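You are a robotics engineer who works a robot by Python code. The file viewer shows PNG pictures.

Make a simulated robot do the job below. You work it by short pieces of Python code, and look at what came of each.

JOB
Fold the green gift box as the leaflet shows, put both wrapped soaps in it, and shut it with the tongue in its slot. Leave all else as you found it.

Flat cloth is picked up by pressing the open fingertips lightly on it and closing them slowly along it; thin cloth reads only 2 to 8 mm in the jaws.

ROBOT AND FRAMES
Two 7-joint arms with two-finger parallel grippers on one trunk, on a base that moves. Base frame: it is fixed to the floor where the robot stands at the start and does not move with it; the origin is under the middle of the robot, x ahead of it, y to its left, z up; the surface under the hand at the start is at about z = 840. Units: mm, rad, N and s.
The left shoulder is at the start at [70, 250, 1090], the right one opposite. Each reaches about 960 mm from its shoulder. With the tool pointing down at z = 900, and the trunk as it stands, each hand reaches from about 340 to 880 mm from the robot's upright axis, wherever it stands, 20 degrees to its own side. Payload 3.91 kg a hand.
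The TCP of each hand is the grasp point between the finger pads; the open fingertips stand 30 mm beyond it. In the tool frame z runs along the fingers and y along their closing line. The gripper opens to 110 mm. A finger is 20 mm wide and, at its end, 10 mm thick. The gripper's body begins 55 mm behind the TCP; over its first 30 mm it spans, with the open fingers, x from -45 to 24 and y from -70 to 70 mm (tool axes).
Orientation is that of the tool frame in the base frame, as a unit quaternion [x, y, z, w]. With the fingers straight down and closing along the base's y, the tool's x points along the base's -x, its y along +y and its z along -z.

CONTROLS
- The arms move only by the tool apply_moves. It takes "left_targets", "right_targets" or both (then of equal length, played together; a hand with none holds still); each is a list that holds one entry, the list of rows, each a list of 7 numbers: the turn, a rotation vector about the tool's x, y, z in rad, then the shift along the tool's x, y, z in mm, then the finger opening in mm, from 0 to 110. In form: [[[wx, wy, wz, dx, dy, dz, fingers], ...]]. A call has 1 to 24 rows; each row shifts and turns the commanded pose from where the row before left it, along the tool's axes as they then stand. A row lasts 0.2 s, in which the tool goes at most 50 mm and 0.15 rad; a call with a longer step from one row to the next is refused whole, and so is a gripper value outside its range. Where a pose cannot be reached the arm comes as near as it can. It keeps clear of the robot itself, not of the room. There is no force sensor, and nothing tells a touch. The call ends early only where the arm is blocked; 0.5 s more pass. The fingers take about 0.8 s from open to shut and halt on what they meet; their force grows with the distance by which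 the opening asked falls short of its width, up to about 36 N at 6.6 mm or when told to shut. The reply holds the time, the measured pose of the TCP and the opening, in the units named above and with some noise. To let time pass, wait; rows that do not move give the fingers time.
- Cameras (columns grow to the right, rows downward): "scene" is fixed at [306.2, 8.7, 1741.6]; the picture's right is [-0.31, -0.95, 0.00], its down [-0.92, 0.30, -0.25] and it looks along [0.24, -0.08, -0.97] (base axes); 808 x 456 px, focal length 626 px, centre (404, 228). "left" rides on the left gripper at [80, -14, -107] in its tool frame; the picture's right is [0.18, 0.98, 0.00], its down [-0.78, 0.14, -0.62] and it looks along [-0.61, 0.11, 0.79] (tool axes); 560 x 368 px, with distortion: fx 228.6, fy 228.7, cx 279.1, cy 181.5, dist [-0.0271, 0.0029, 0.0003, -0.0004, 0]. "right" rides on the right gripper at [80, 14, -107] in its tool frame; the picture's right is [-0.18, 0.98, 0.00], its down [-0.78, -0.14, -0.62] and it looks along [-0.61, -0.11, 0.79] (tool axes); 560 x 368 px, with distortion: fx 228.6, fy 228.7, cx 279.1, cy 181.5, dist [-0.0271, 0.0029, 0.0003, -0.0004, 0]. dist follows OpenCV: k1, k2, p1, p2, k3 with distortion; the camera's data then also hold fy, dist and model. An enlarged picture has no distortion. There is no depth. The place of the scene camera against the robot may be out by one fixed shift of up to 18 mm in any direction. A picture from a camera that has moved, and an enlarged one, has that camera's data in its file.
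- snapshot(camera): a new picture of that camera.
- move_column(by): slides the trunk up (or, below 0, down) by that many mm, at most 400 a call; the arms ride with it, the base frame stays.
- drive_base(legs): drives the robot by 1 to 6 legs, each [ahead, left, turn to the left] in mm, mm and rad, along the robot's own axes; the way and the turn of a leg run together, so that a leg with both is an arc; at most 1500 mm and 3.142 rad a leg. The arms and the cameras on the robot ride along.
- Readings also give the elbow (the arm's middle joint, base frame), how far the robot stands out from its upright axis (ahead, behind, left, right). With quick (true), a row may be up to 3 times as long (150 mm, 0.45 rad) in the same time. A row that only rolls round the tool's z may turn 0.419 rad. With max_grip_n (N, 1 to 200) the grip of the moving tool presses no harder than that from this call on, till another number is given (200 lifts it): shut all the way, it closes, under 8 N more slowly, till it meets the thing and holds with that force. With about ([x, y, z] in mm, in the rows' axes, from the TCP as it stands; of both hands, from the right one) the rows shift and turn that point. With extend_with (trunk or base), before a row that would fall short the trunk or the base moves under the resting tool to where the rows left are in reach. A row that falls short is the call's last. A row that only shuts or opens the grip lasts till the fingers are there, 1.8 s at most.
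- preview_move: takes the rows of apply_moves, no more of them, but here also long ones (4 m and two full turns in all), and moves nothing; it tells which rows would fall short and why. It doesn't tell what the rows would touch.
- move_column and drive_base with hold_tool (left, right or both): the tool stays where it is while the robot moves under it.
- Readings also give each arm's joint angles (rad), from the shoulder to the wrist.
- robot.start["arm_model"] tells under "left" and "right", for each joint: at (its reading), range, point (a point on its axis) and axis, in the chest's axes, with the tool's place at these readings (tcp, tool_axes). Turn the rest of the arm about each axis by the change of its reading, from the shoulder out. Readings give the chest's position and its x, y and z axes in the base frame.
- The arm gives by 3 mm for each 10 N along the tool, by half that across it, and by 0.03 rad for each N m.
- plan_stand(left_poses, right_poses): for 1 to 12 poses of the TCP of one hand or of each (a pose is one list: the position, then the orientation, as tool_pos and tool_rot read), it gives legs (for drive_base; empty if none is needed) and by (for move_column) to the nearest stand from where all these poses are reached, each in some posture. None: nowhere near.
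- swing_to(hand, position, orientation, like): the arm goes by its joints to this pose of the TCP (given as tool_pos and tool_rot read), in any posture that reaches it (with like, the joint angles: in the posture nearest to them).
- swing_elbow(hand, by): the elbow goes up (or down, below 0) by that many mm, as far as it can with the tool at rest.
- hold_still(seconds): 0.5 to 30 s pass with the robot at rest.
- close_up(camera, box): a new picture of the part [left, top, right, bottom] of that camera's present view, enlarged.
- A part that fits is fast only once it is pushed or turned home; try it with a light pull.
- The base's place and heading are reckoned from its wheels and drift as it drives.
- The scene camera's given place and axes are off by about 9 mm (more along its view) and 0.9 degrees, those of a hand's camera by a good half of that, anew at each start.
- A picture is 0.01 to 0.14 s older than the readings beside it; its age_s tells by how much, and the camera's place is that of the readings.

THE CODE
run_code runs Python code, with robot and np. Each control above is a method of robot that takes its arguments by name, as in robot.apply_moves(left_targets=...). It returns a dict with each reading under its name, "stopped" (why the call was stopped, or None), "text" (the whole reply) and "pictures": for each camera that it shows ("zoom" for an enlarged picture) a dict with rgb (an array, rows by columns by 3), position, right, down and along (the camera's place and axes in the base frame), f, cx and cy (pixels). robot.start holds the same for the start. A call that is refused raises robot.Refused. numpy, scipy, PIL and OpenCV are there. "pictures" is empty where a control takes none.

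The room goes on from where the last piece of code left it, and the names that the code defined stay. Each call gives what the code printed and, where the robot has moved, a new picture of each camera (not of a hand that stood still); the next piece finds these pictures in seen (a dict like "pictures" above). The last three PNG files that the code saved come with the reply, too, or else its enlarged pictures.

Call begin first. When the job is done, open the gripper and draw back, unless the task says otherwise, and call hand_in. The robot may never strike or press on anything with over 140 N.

Request:
begin()

```text
The code runs in /workdir/runs/start0.
time: 0.0
left_tool_pos: [523.7, 400.7, 1057.0]
left_tool_rot: [0.0, 1.0, 0.0, -0.001]
left_opening: 109.9
left_joint angles: [1.517, 1.133, -1.068, 1.836, 1.67, -2.011, 0.721]
left_elbow: [255.7, 604.5, 1090.8]
right_tool_pos: [415.1, -82.9, 982.0]
right_tool_rot: [0.0, 1.0, -0.001, -0.001]
right_opening: 110.0
right_joint angles: [1.337, 0.48, -1.07, 2.192, 1.623, -2.009, 1.67]
right_elbow: [424.2, -418.7, 1016.0]
trunk travel left (down, up): [-525.0, 415.0]
robot x, y, heading: [-4.5, 1.6, -0.002]
stands out: [582.0, 290.0, 687.0, 498.0]
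chest position: [3.4, 1.1, 1090.3]
chest axes: [[1.0, 0.0, -0.0036], [0.0, 1.0, -0.0011], [0.0036, 0.0011, 1.0]]
at 0 s; pictures: scene, right, left
```

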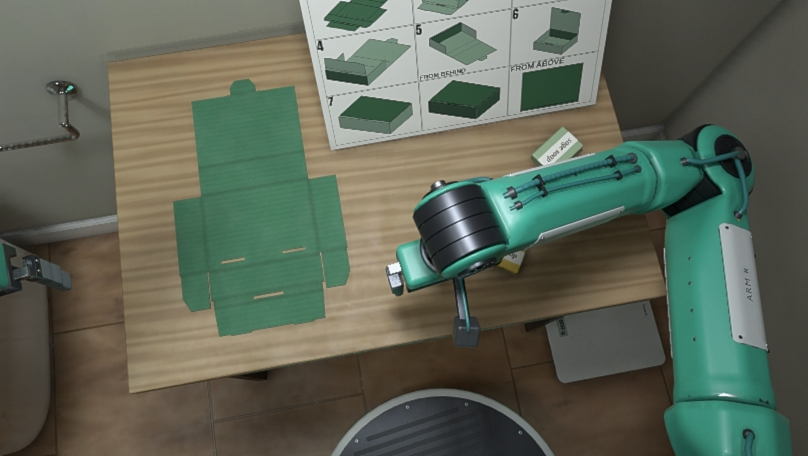

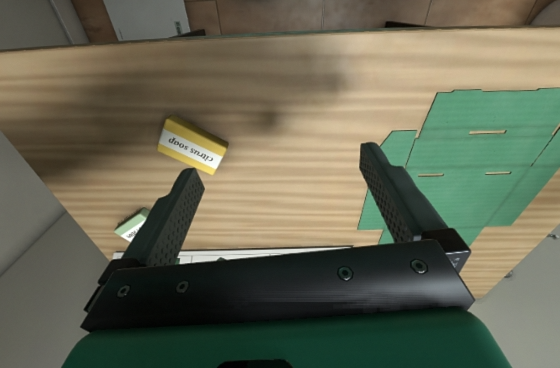

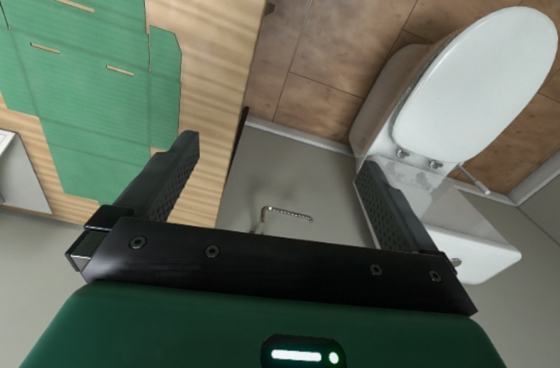

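```python
import os
print(os.getcwd())
print(robot.start.keys())
print(robot.start['arm_model'])
for k,v in robot.start['pictures'].items():
    print(k, {a:b for a,b in v.items() if a!='rgb'})
r=robot.close_up(camera='scene', box=[295,0,620,160])
r=robot.close_up(camera='scene', box=[150,60,390,350])
print(r['text'])
```

```text
/workdir/runs/start0
dict_keys(['stopped', 'text', 'time', 'left_tool_pos', 'left_tool_rot', 'left_opening', 'left_joint angles', 'left_elbow', 'right_tool_pos', 'right_tool_rot', 'right_opening', 'right_joint angles', 'right_elbow', 'trunk travel left (down, up)', 'robot x, y, heading', 'stands out', 'chest position', 'chest axes', 'pictures', 'arm_model'])
{'left': {'at': [1.51599, 1.13202, -1.06901, 1.83661, 1.67098, -2.01079, 0.72082], 'range': [[-1.15192, 2.96706], [-0.40143, 2.56563], [-2.56563, 2.56563], [0.03491, 2.51327], [-2.86234, 2.86234], [-2.00713, 2.00713], [-3.00197, 3.00197]], 'point': [[66.1, 173.2, 0.8], [66.1, 248.8, 0.8], [117.0, 357.5, -1.7], [252.1, 603.5, 1.3], [344.8, 548.2, 54.1], [515.1, 397.9, 162.1], [515.5, 398.0, 107.1]], 'axis': [[0.0, -1.0, -0.0011], [0.0512, -0.0011, 0.9987], [-0.4242, -0.9053, 0.0208], [0.39, -0.2034, -0.8981], [-0.6771, 0.5976, -0.4294], [-0.6599, -0.7513, -0.0051], [-0.0062, -0.0013, 1.0]], 'slides': [False, False, False, False, False, False, False], 'tcp': [516.3, 398.1, -27.9], 'tool_axes': [[-1.0, -0.0001, -0.0062], [-0.0001, 1.0, 0.0013], [0.0062, 0.0013, -1.0]]}, 'right': {'at': [1.33675, 0.47962, -1.06901, 2.19161, 1.62351, -2.00887, 1.67045], 'range': [[-1.15192, 2.96706], [-0.40143, 2.56563], [-2.56563, 2.56563], [0.03491, 2.51327], [-2.86234, 2.86234], [-2.00713, 2.00713], [-3.00197, 3.00197]], 'point': [[66.1, -175.6, 0.4], [66.1, -251.2, 0.3], [169.7, -306.5, -24.1], [421.6, -420.1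, -73.4], [430.6, -311.9, -22.1], [407.2, -85.3, 84.7], [407.6, -85.3, 29.7]], 'axis': [[0.0, -1.0, -0.0011], [-0.2285, 0.001, -0.9735], [0.8637, -0.4612, -0.2032], [-0.0157, -0.4277, 0.9038], [-0.0927, 0.9006, 0.4246], [0.995, 0.0995, 0.0062], [0.0062, 0.0011, -1.0]], 'slides': [False, False, False, False, False, False, False], 'tcp': [408.4, -85.1, -105.3], 'tool_axes': [[-1.0, 0.0, -0.0062], [0.0, 1.0, 0.0011], [0.0062, 0.0011, -1.0]]}}
scene {'position': array([ 306.2,    8.7, 1741.6]), 'right': array([-0.3073, -0.9516,  0.    ]), 'down': array([-0.9202,  0.2972, -0.2548]), 'along': array([ 0.2424, -0.0783, -0.967 ]), 'f': 626.4, 'cx': 404.0, 'cy': 228.0, 'age_s': 0.052}
right {'position': array([ 334.5,  -68.3, 1089. ]), 'right': array([ 1.775e-01,  9.841e-01, -9.000e-04]), 'down': array([ 0.7757, -0.1394,  0.6154]), 'along': array([ 0.6055, -0.1099, -0.7882]), 'f': 228.6, 'cx': 279.1, 'cy': 181.5, 'fy': 228.7, 'dist': array([-0.0271,  0.0029,  0.0003, -0.0004,  0.    ]), 'model': 'radial', 'age_s': 0.047}
left {'position': array([ 442.5,  385.9, 1165.9]), 'right': array([-1.784e-01,  9.840e-01, -4.000e-04]), 'down': array([0.7768, 0.141 , 0.6137]), 'along': array([ 0.604 ,  0.1091, -0.7895]), 'f': 228.6, 'cx': 279.1, 'cy': 181.5, 'fy': 228.7, 'dist': array([-0.0271,  0.0029,  0.0003, -0.0004,  0.    ]), 'model': 'radial', 'age_s': 0.026}
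1.57 times; it has an f, cx and cy of its own
at 0 s; pictures: 002_zoom.png, 003_zoom.png
```

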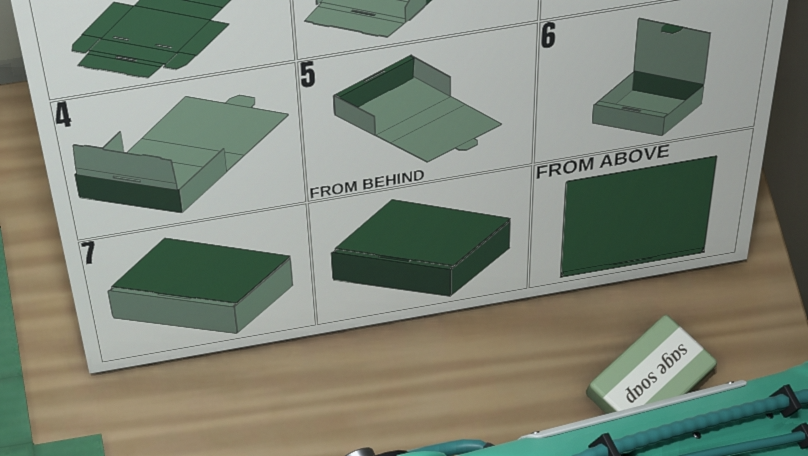

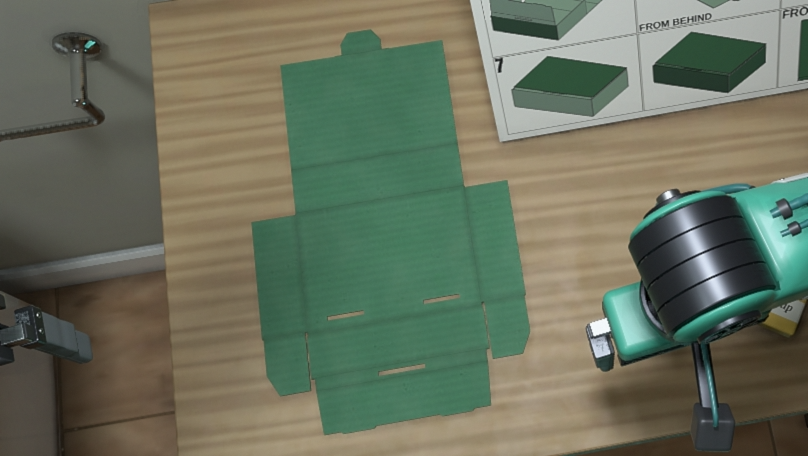

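```python
import numpy as np, cv2, pickle
from scipy.spatial.transform import Rotation as Rot, Slerp
from PIL import Image, ImageDraw
np.set_printoptions(precision=2, suppress=True, linewidth=160)
ST={'r':robot.start}
def upd(r):
    if 'left_tool_pos' in r: ST['r']=r
    return r
def ray(p,u,v):
    if 'dist' in p and p.get('dist') is not None and np.any(np.array(p['dist'])!=0):
        K=np.array([[p['f'],0,p['cx']],[0,p.get('fy',p['f']),p['cy']],[0,0,1.]])
        x,y=cv2.undistortPoints(np.array([[[u,v]]],float),K,np.array(p['dist'],float))[0,0]
    else:
        x=(u-p['cx'])/p['f']; y=(v-p['cy'])/p.get('fy',p['f'])
    d=np.array(p['along'])+x*np.array(p['right'])+y*np.array(p['down'])
    return np.array(p['position'],float), d/np.linalg.norm(d)
def onz(p,u,v,z):
    o,d=ray(p,u,v); return o+d*(z-o[2])/d[2]
def onplane(p,u,v,P,n):
    o,d=ray(p,u,v); return o+d*np.dot(np.array(P)-o,n)/np.dot(d,n)
def proj(p,X):
    X=np.atleast_2d(np.array(X,float))-np.array(p['position'])
    c=np.stack([X@np.array(p['right']),X@np.array(p['down']),X@np.array(p['along'])],1)
    x=c[:,0]/c[:,2]; y=c[:,1]/c[:,2]
    if 'dist' in p and p.get('dist') is not None:
        k1,k2,p1,p2,k3=p['dist']; r2=x*x+y*y; f=1+k1*r2+k2*r2*r2+k3*r2**3
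        x,y=x*f+2*p1*x*y+p2*(r2+2*x*x), y*f+p1*(r2+2*y*y)+2*p2*x*y
    return np.stack([p['cx']+p['f']*x,p['cy']+p.get('fy',p['f'])*y],1)
def tri(obs):
    A=np.zeros((3,3));b=np.zeros(3);R=[]
    for p,u,v in obs:
        o,d=ray(p,u,v);M=np.eye(3)-np.outer(d,d);A+=M;b+=M@o;R.append((o,M))
    X=np.linalg.solve(A,b)
    return X,[round(float(np.linalg.norm(M@(X-o))),2) for o,M in R]
def save(p,name,scale=1):
    im=Image.fromarray(np.array(p['rgb'] if isinstance(p,dict) else p,dtype=np.uint8))
    if scale!=1: im=im.resize((int(im.width*scale),int(im.height*scale)),Image.LANCZOS)
    im.save(name)
S0=robot.start['pictures']['scene']
for n,(u,v) in dict(lidL=(192,101),lidR=(293,86),tongue=(243,80),sideLb=(174,202),sideRb=(336,175),inL=(219,335),inR=(325,317),earL=(191,312),earR=(346,285),tabFL=(130,392),tabBL=(108,61),tabFR=(666,295),leafL=(332,150),leafR=(596,103),soap=(557,147)).items():
    print(n,onz(S0,u,v,840))
r=robot.close_up(camera='scene', box=[165,230,360,345]); Z1=r['pictures']['zoom']
r=robot.close_up(camera='scene', box=[165,70,360,185]); Z2=r['pictures']['zoom']
r=robot.close_up(camera='scene', box=[300,0,460,90])
```

```text
lidL [831.17 189.45 840.  ]
lidR [807.41  31.46 840.  ]
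tongue [841.91 104.21 840.  ]
sideLb [677.08 252.64 840.  ]
sideRb [643.42   8.56 840.  ]
inL [463.2  234.89 840.  ]
inR [441.38  84.14 840.  ]
earL [507.47 265.48 840.  ]
earR [476.58  42.26 840.  ]
tabFL [424.73 371.33 840.  ]
tabBL [940.92 301.66 840.  ]
tabFR [ 320.2  -394.41  840.  ]
leafL [684.38   2.99 840.  ]
leafR [ 632.77 -413.77  840.  ]
soap [ 582.58 -328.33  840.  ]
at 0 s; pictures: 004_zoom.png, 005_zoom.png, 006_zoom.png
```

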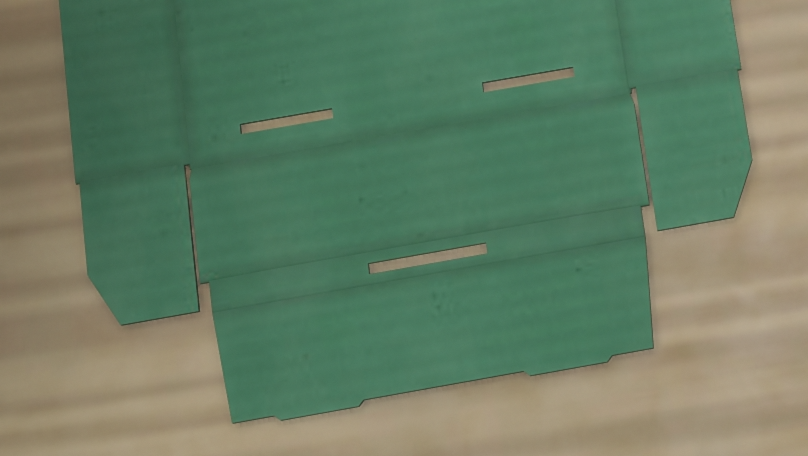

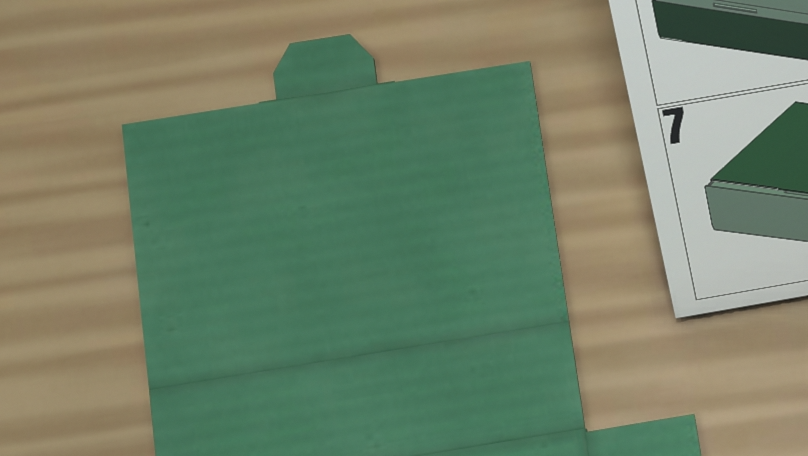

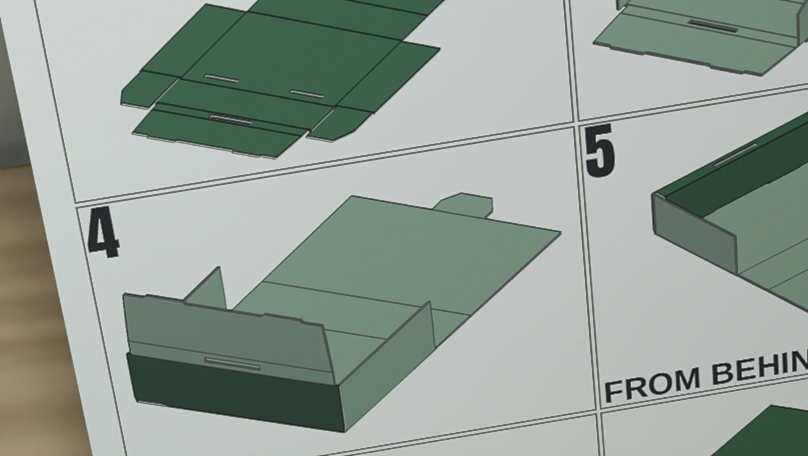

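```python
def meas(h):
    r=ST['r']; return np.array(r[h+'_tool_pos'],float), Rot.from_quat(r[h+'_tool_rot']).as_matrix()
CMD={h:[*meas(h),110.] for h in ('left','right')}
RD=np.diag([-1.,1,-1])
for h in CMD: CMD[h][1]=RD.copy()
def Rx(a): return Rot.from_euler('x',a,degrees=True).as_matrix()
def Ry(a): return Rot.from_euler('y',a,degrees=True).as_matrix()
def Rz(a): return Rot.from_euler('z',a,degrees=True).as_matrix()
def interp(a,b,n):
    rv=Rot.from_matrix(a[1].T@b[1]).as_rotvec()
    return [[a[0]+(b[0]-a[0])*(i/n), a[1]@Rot.from_rotvec(rv*i/n).as_matrix(), b[2]] for i in range(1,n+1)]
def nsteps(a,b,step,rstep):
    return max(1,int(np.ceil(np.linalg.norm(b[0]-a[0])/step-1e-6)),int(np.ceil(Rot.from_matrix(a[1].T@b[1]).magnitude()/rstep-1e-6)))
def mkrows(cur,poses):
    rows=[]
    for p in poses:
        w=Rot.from_matrix(cur[1].T@p[1]).as_rotvec(); d=cur[1].T@(p[0]-cur[0])
        rows.append([float(x) for x in (*w,*d,p[2])]); cur=p
    return rows
def fill(h,wp,prev):
    wp=list(wp)+[None]*(3-len(wp))
    return [prev[0].copy() if wp[0] is None else np.array(wp[0],float), prev[1].copy() if wp[1] is None else np.array(wp[1],float), prev[2] if wp[2] is None else float(wp[2])]
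def plan(left=None,right=None,step=40,rstep=0.13):
    W={h:w for h,w in (('left',left),('right',right)) if w is not None}
    n=len(next(iter(W.values()))); assert all(len(w)==n for w in W.values())
    cur={h:CMD[h] for h in W}; P={h:[] for h in W}
    for i in range(n):
        nx={h:fill(h,W[h][i],cur[h]) for h in W}
        k=max(nsteps(cur[h],nx[h],step,rstep) for h in W)
        for h in W: P[h]+=interp(cur[h],nx[h],k)
        cur=nx
    return P
def err(h):
    p,R=meas(h); return p-CMD[h][0], np.degrees(Rot.from_matrix(R@CMD[h][1].T).as_rotvec())
def rep(hs=('left','right')):
    for h in hs:
        e=err(h); print(h,'pos',meas(h)[0],'err',e[0],'rot err',e[1],'open',ST['r'][h+'_opening'],'q',ST['r'][h+'_joint angles'])
def go(left=None,right=None,step=40,rstep=0.13,quiet=False,**kw):
    P=plan(left,right,step,rstep); N=len(next(iter(P.values())))
    for s in range(0,N,24):
        a={h+'_targets':[mkrows(CMD[h],P[h][s:s+24])] for h in P}
        r=upd(robot.apply_moves(**a,**kw))
        for h in P: CMD[h]=P[h][s:s+24][-1]
        if r['stopped']:
            print('STOPPED',r['stopped']); print(r['text']); rep(P.keys())
            for h in P: CMD[h]=[*meas(h),CMD[h][2]]
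            raise RuntimeError('stopped')
    if not quiet: rep(P.keys())
    return r
def prev(left=None,right=None):
    P=plan(left,right,1e4,10)
    a={h+'_targets':[mkrows(CMD[h],P[h])] for h in P}
    r=robot.preview_move(**a); print(r['text']); return r
Rv=Ry(-35)@RD
print(Rv)
prev(right=[([470,-190,1080],Rv)])
```

```text
[[-0.82  0.    0.57]
 [ 0.    1.    0.  ]
 [-0.57  0.   -0.82]]
every row is in reach
at 0 s; pictures: scene
```

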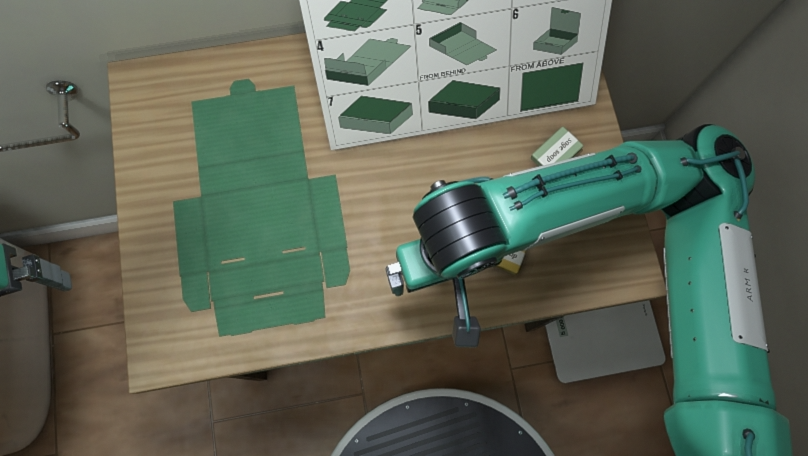

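```python
Rv=Ry(-50)@RD
r=go(right=[([520,-150,1100],Rv)])
print(r['text'])
```

```text
right pos [ 518.9 -152.3 1099.5] err [-1.1 -2.3 -0.5] rot err [-0.15  0.35  0.06] open 110.0 q [1.798, 0.775, -1.349, 2.323, 1.073, -1.696, 1.464]
time: 2.5
left_tool_pos: [523.8, 400.5, 1057.1]
left_tool_rot: [0.0, 1.0, -0.001, -0.001]
left_opening: 109.9
left_joint angles: [1.518, 1.127, -1.061, 1.831, 1.674, -2.021, 0.721]
left_elbow: [255.7, 604.5, 1085.6]
right_tool_pos: [518.9, -152.3, 1099.5]
right_tool_rot: [-0.001, 0.908, -0.001, 0.42]
right_opening: 110.0
right_joint angles: [1.798, 0.775, -1.349, 2.323, 1.073, -1.696, 1.464]
right_elbow: [360.8, -514.3, 1159.4]
right joints allow a turn about the tool's z of: [1.745, -4.712]
trunk travel left (down, up): [-525.0, 415.0]
robot x, y, heading: [-4.5, 1.6, -0.002]
stands out: [582.0, 290.0, 686.0, 591.0]
chest position: [2.9, 0.4, 1087.2]
chest axes: [[1.0, 0.0, -0.0034], [0.0, 1.0, -0.0007], [0.0034, 0.0007, 1.0]]
at 2 s; pictures: scene, right
```

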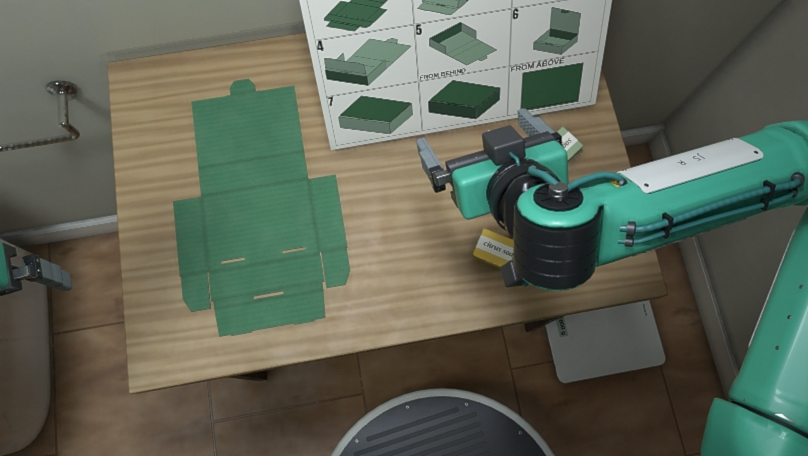

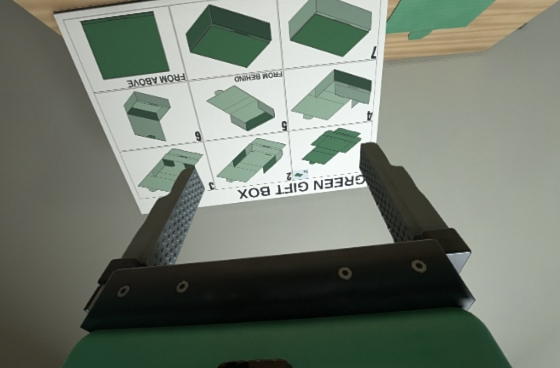

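```python
r=go(right=[([560,-170,1100],Ry(-68)@RD)])
def zoom(cam,box,name=None,rot=False):
    p=robot.close_up(camera=cam,box=[int(b) for b in box])['pictures']['zoom']
    if name: save(p['rgb'][::-1,::-1] if rot else p['rgb'],name)
    return p
p=zoom('right',[80,0,440,200],'a.png',True)
print(p['rgb'].shape)
```

```text
right pos [ 560.2 -170.6 1099.5] err [ 0.2 -0.6 -0.5] rot err [ 0.13  0.17 -0.19] open 110.0 q [1.737, 0.852, -1.452, 2.361, 0.635, -1.567, 1.473]
(369, 560, 3)
at 4 s; pictures: scene, right, a.png
```

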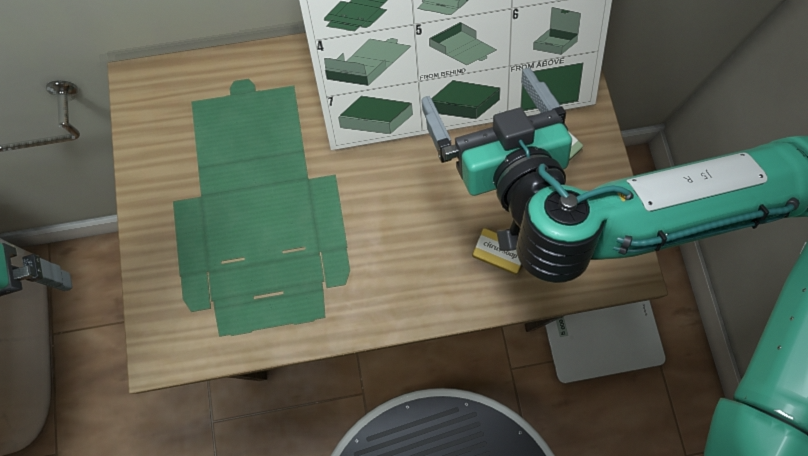

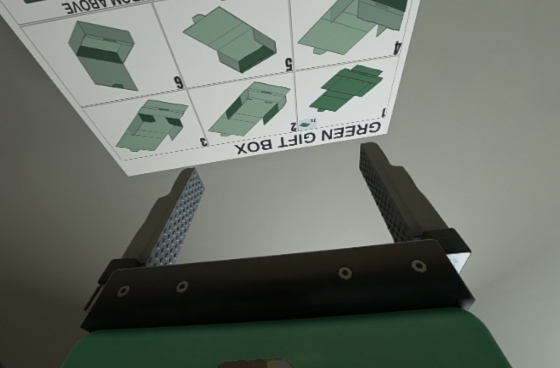

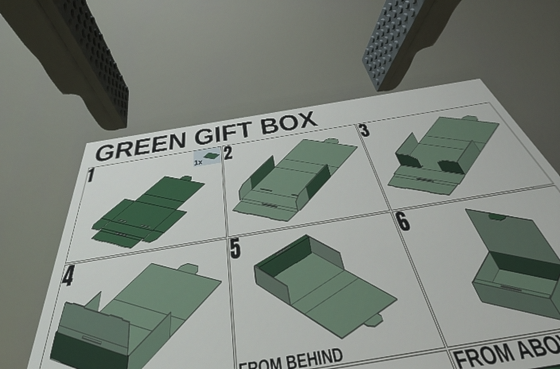

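```python
ims=[]
for b in ([295,55,400,130],[200,70,305,145],[105,90,210,165],[290,-5,410,65],[175,0,290,80],[50,10,160,100]):
    b=[max(0,x) for x in b]
    p=zoom('right',b); ims.append(cv2.resize(p['rgb'][::-1,::-1],(560,368)))
save(np.vstack([np.hstack(ims[:3]),np.hstack(ims[3:])]),'a.png')
ims=[]
for b in ([420,10,510,75],[515,0,605,60],[330,85,420,140],[420,70,510,125],[505,55,595,115],[320,30,420,92]):
    p=zoom('scene',b); ims.append(cv2.resize(p['rgb'],(808,456)))
save(np.vstack([np.hstack(ims[:2]),np.hstack(ims[2:4]),np.hstack(ims[4:])]),'b.png')
```

```text
at 4 s; pictures: a.png, b.png
```

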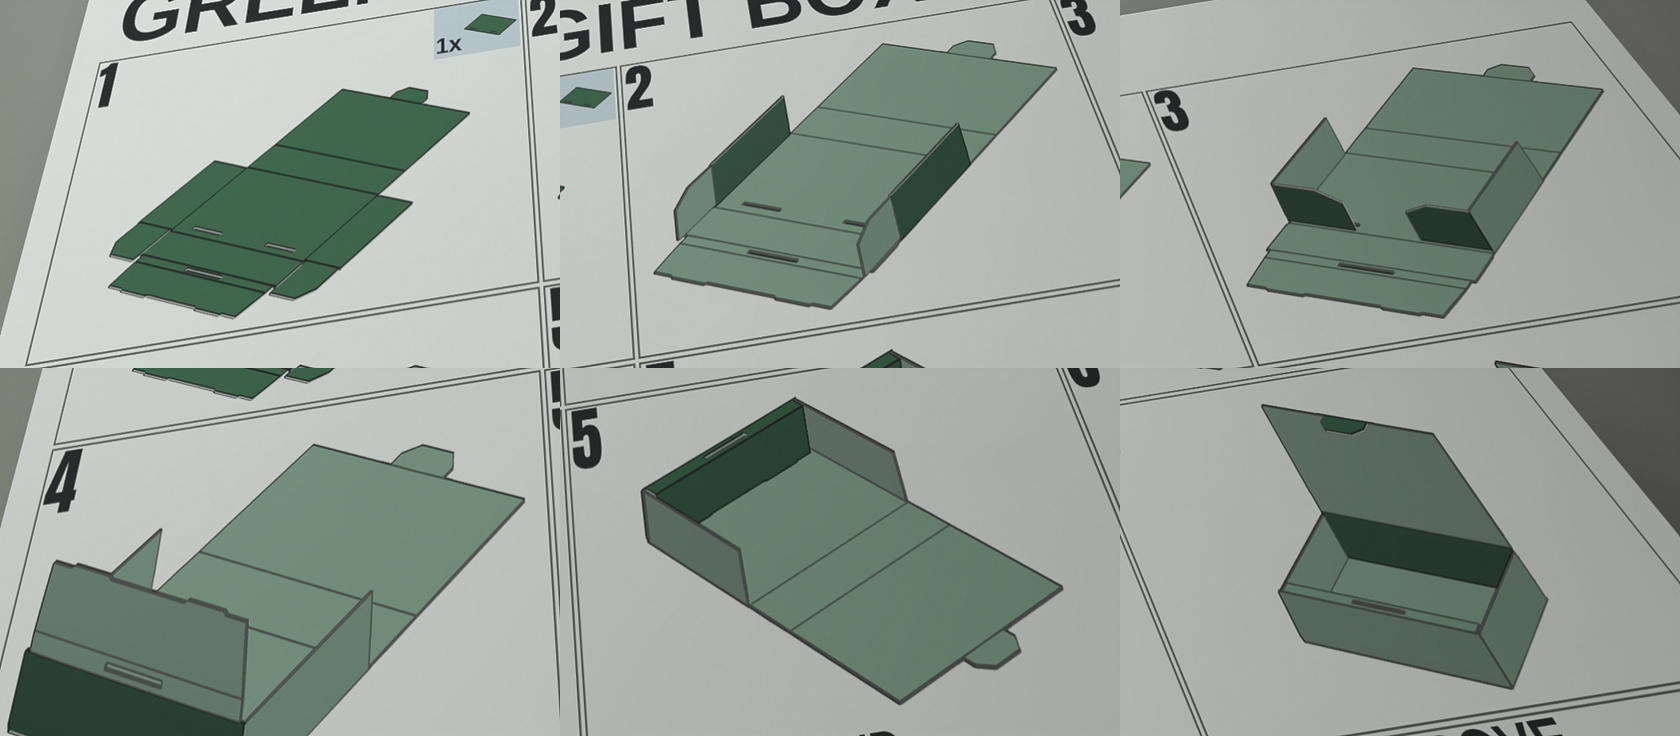

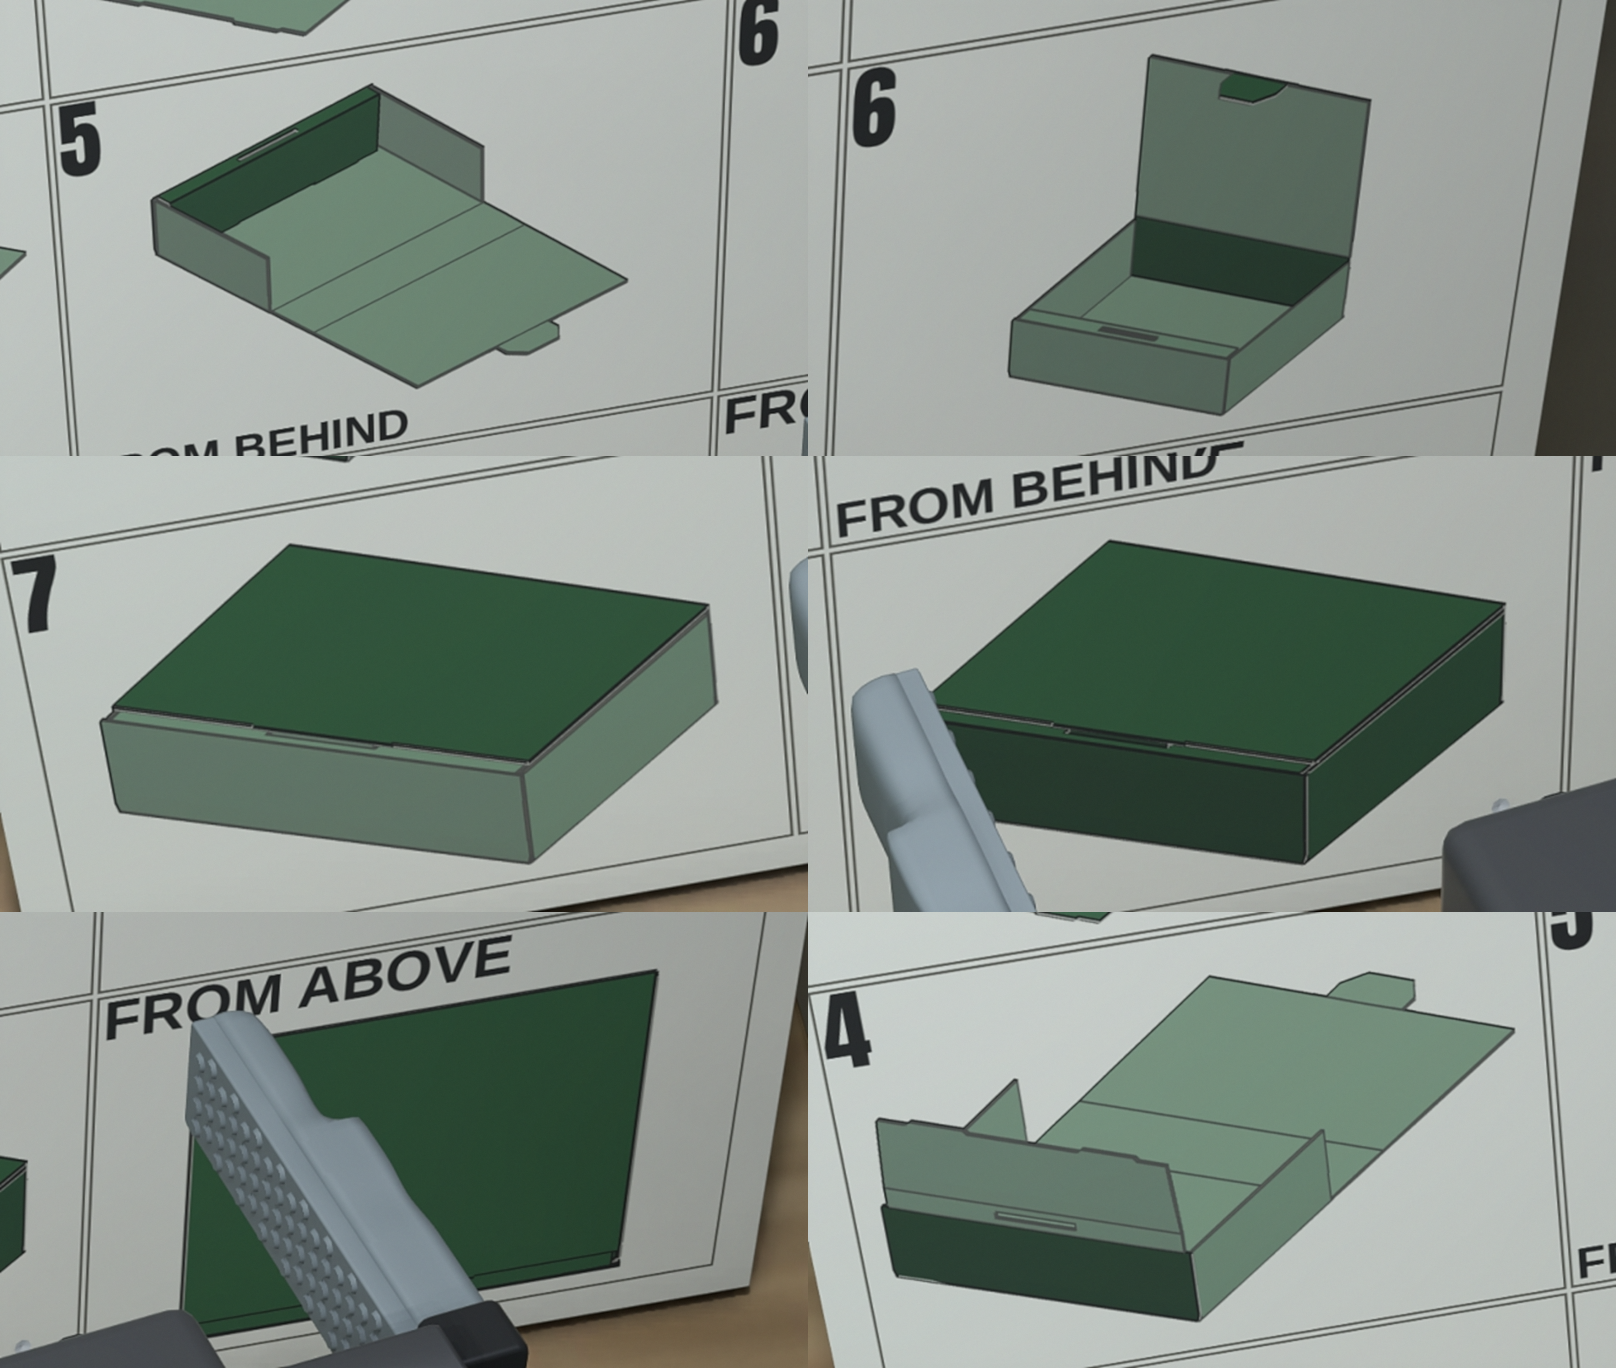

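```python
for n,(u,v) in dict(corner=(662,138),rwall=(718,390),bwall=(5,245),bwall2=(115,228)).items(): print(n,onz(S0,u,v,0))
r=go(right=[([500,-130,1060],Ry(-20)@RD),([520,40,1000],Rz(20)@Ry(-10)@RD)], left=[([523,400,1057],RD),([560,330,1020],Rz(-40)@Ry(-10)@RD)])
print(r['text'])
```

```text
corner [ 770.51 -951.48    0.  ]
rwall [  53.91 -798.04    0.  ]
bwall [1045.05  967.04    0.  ]
bwall2 [998.12 658.4    0.  ]
left pos [ 559.4  330.3 1021.7] err [-0.6  0.3  1.7] rot err [ 0.18 -0.07  0.24] open 109.9 q [1.527, 1.084, -1.222, 1.897, 1.627, -1.698, 0.122]
right pos [ 517.7   38.7 1000.3] err [-2.3 -1.3  0.3] rot err [-0.01  0.09 -0.22] open 110.0 q [1.623, 0.272, -1.4, 1.82, 1.499, -1.672, 1.192]
time: 8.1
left_tool_pos: [559.4, 330.3, 1021.7]
left_tool_rot: [0.339, 0.937, -0.028, 0.082]
left_opening: 109.9
left_joint angles: [1.527, 1.084, -1.222, 1.897, 1.627, -1.698, 0.122]
left_elbow: [274.1, 595.9, 1101.1]
right_tool_pos: [517.7, 38.7, 1000.3]
right_tool_rot: [-0.171, 0.981, 0.015, 0.085]
right_opening: 110.0
right_joint angles: [1.623, 0.272, -1.4, 1.82, 1.499, -1.672, 1.192]
right_elbow: [458.7, -339.7, 1126.4]
left joints allow a turn about the tool's z of: [2.967, -2.793]
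right joints allow a turn about the tool's z of: [1.745, -4.189]
trunk travel left (down, up): [-525.0, 415.0]
robot x, y, heading: [-4.5, 1.6, -0.002]
stands out: [612.0, 290.0, 676.0, 402.0]
chest position: [3.4, 1.4, 1101.6]
chest axes: [[1.0, 0.0, -0.0039], [0.0, 1.0, -0.0013], [0.0039, 0.0013, 1.0]]
at 8 s; pictures: scene, right, left
```

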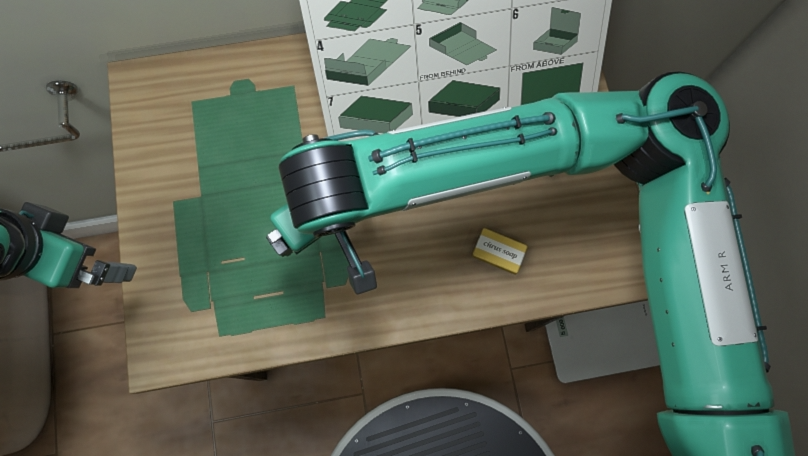

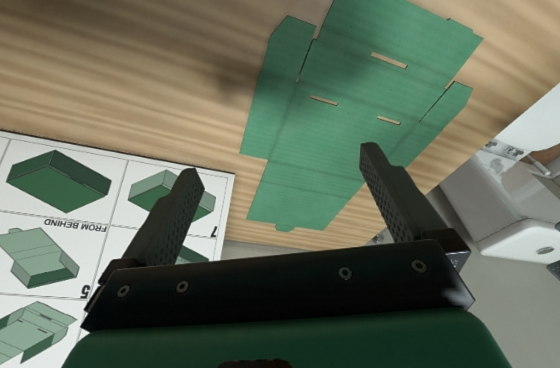

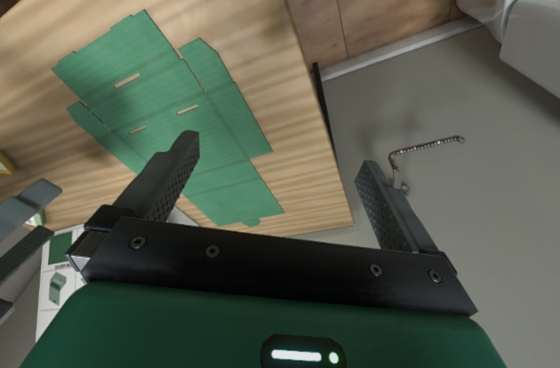

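```python
VIEWS=[]
def keep(h,p):
    VIEWS.append(dict(h=h,p=p,tool=meas(h) if h!='scene' else None)); return p
a=keep('right',zoom('right',[235,0,365,170])); b=keep('right',zoom('right',[350,0,495,130]))
c=keep('left',zoom('left',[40,0,190,150])); d=keep('left',zoom('left',[150,20,300,165]))
f=lambda p: cv2.resize(p['rgb'],(840,552),interpolation=cv2.INTER_CUBIC)
save(np.vstack([np.hstack([f(a),f(b)]),np.hstack([f(c),f(d)])]),'a.png')
def rect(p,O,eu,ev,ur,vr,s=3):
    # picture: up = +u, left = +v
    us=np.arange(ur[1],ur[0],-1/s); vs=np.arange(vr[1],vr[0],-1/s)
    U,V=np.meshgrid(us,vs,indexing='ij')
    X=np.array(O)+U[...,None]*np.array(eu)+V[...,None]*np.array(ev)
    q=proj(p,X.reshape(-1,3)).reshape(*U.shape,2).astype(np.float32)
    return cv2.remap(np.array(p['rgb']),q[...,0],q[...,1],cv2.INTER_CUBIC)
def grid(im,ur,vr,s,d=10):
    im=im.copy()
    for u in range(int(np.ceil(ur[0]/d))*d,int(ur[1]),d):
        y=int(round((ur[1]-u)*s)); cv2.line(im,(0,y),(8,y),(255,255,0),1); cv2.putText(im,str(u),(10,y+4),0,0.35,(255,255,0),1)
    for v in range(int(np.ceil(vr[0]/d))*d,int(vr[1]),d):
        x=int(round((vr[1]-v)*s)); cv2.line(im,(x,0),(x,8),(255,255,0),1); cv2.putText(im,str(v),(x-10,20),0,0.33,(255,255,0),1)
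    return im
th=-8.2
eu=Rz(th)@[1,0,0]; ev=Rz(th)@[0,1,0]
O=np.array([546,146,840.])
i1=rect(Z1,O,eu,ev,(-110,60),(-135,135),4)
i2=rect(Z2,O,eu,ev,(130,310),(-135,135),4)
save(np.vstack([grid(i2,(130,310),(-135,135),4),grid(i1,(-110,60),(-135,135),4)]),'b.png')
```

```text
at 8 s; pictures: a.png, b.png
```

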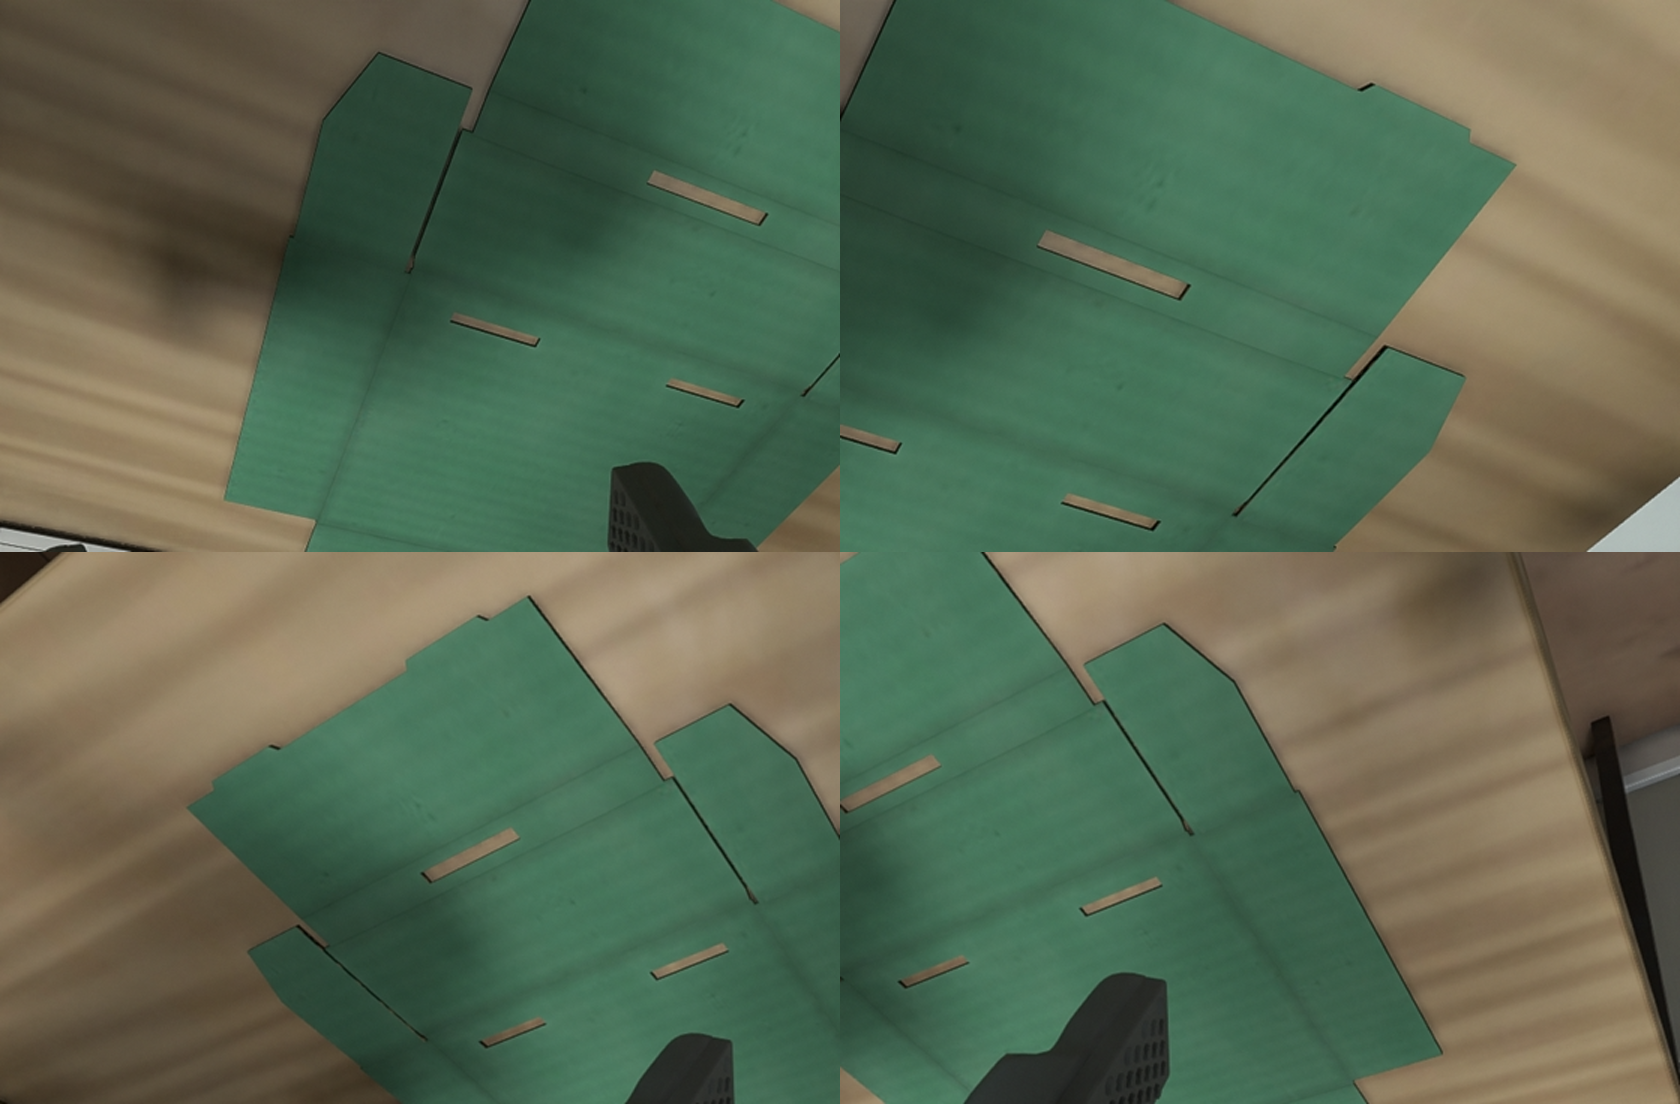

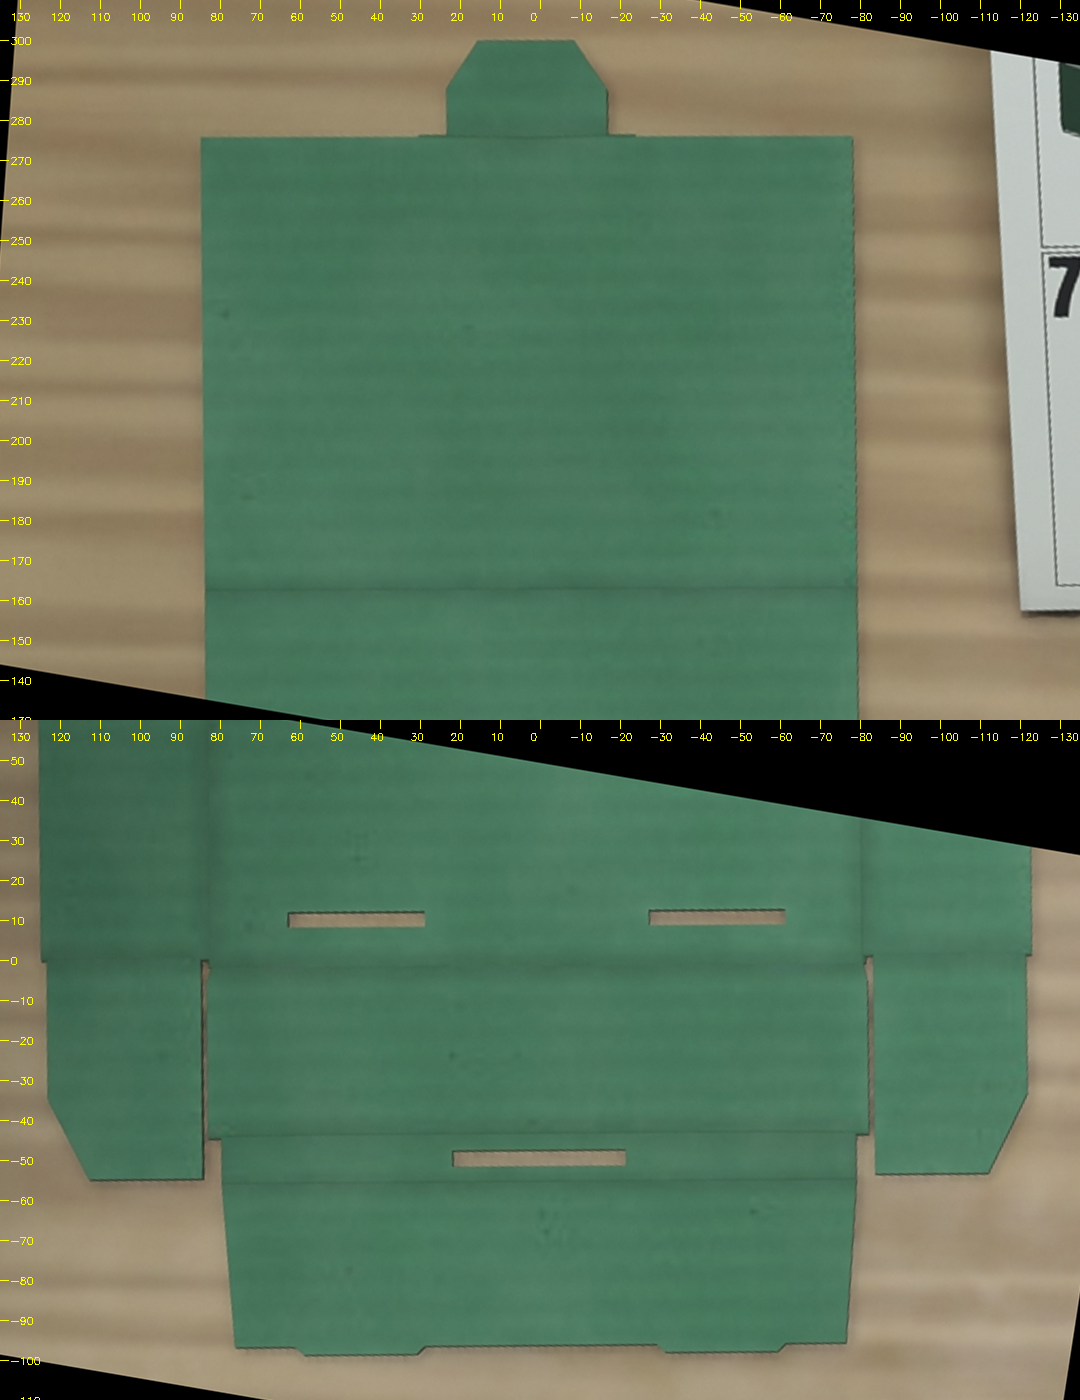

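```python
go(right=[([480,-130,1040],RD)])
def B0(u,v,w=0): return O+u*eu+v*ev+np.array([0,0,w])
def campose(h,pos,R):
    s=1 if h=='left' else -1
    return pos+R@np.array([80,-14*s,-107.])
def zoomat(h,X,half=55,p=None):
    p=p or robot.snapshot(camera=h)['pictures'][h]
    q=proj(p,X)[0]; H,W=p['rgb'].shape[:2]
    hh=half*H/W
    q[0]=np.clip(q[0],half,W-half); q[1]=np.clip(q[1],hh,H-hh)
    return zoom(h,[q[0]-half,q[1]-hh,q[0]+half,q[1]+hh])
def shoot(h,tag):
    p=robot.snapshot(camera=h)['pictures'][h]
    for X in (B0(-45,65),B0(-45,-65),B0(90,90),B0(90,-90),B0(250,0)):
        q=proj(p,X)[0]
        if -30<q[0]<590 and -30<q[1]<250:
            z=zoomat(h,X,80,p); VIEWS.append(dict(h=h,p=z,tool=meas(h),tag=tag))
    return p
VIEWS=[]
ims=[]
for i,(pos,R) in enumerate([([520,170,1000],Rz(-8)@RD),([560,200,1000],Rz(-60)@RD),([560,230,950],Rz(-90)@Ry(-25)@RD),([520,170,930],Rz(-20)@Ry(-30)@RD),([600,170,1000],Rz(-30)@Ry(5)@Rx(-15)@RD)]):
    go(left=[(pos,R)]); upd(robot.hold_still(seconds=0.5))
    ims.append(shoot('left','L%d'%i)['rgb'])
ims.append(ims[0]*0)
save(np.vstack([np.hstack(ims[:3]),np.hstack(ims[3:])]),'a.png'); print(len(VIEWS))
```

```text
right pos [ 480.  -134.7 1039.8] err [ 0.  -4.7 -0.2] rot err [ 0.    0.23 -0.23] open 110.0 q [1.707, 0.674, -1.347, 2.021, 1.805, -1.799, 1.388]
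left pos [ 518.9  170.7 1001.7] err [-1.1  0.7  1.7] rot err [-0.01 -0.11 -0.02] open 109.9 q [1.618, 0.742, -1.36, 1.965, 1.693, -1.778, 1.103]
left pos [ 561.1  200.1 1001.5] err [1.1 0.1 1.5] rot err [-0.24  0.27  0.1 ] open 109.9 q [1.602, 0.759, -1.353, 1.843, 1.66, -1.794, 0.051]
left pos [559.8 227.5 951.2] err [-0.2 -2.5  1.2] rot err [-0.07  0.06 -0.1 ] open 109.9 q [1.346, 0.974, -1.201, 1.871, 1.782, -1.445, -0.693]
left pos [518.1 169.1 932.7] err [-1.9 -0.9  2.7] rot err [-0.05 -0.12  0.08] open 109.9 q [1.354, 0.904, -1.285, 2.281, 1.1, -1.456, 0.995]
left pos [ 598.3  168.2 1001.8] err [-1.7 -1.8  1.8] rot err [ 0.08  0.   -0.25] open 109.9 q [1.545, 0.641, -1.272, 1.569, 1.827, -1.822, 0.48]
25
at 23 s; pictures: scene, right, left, a.png
```

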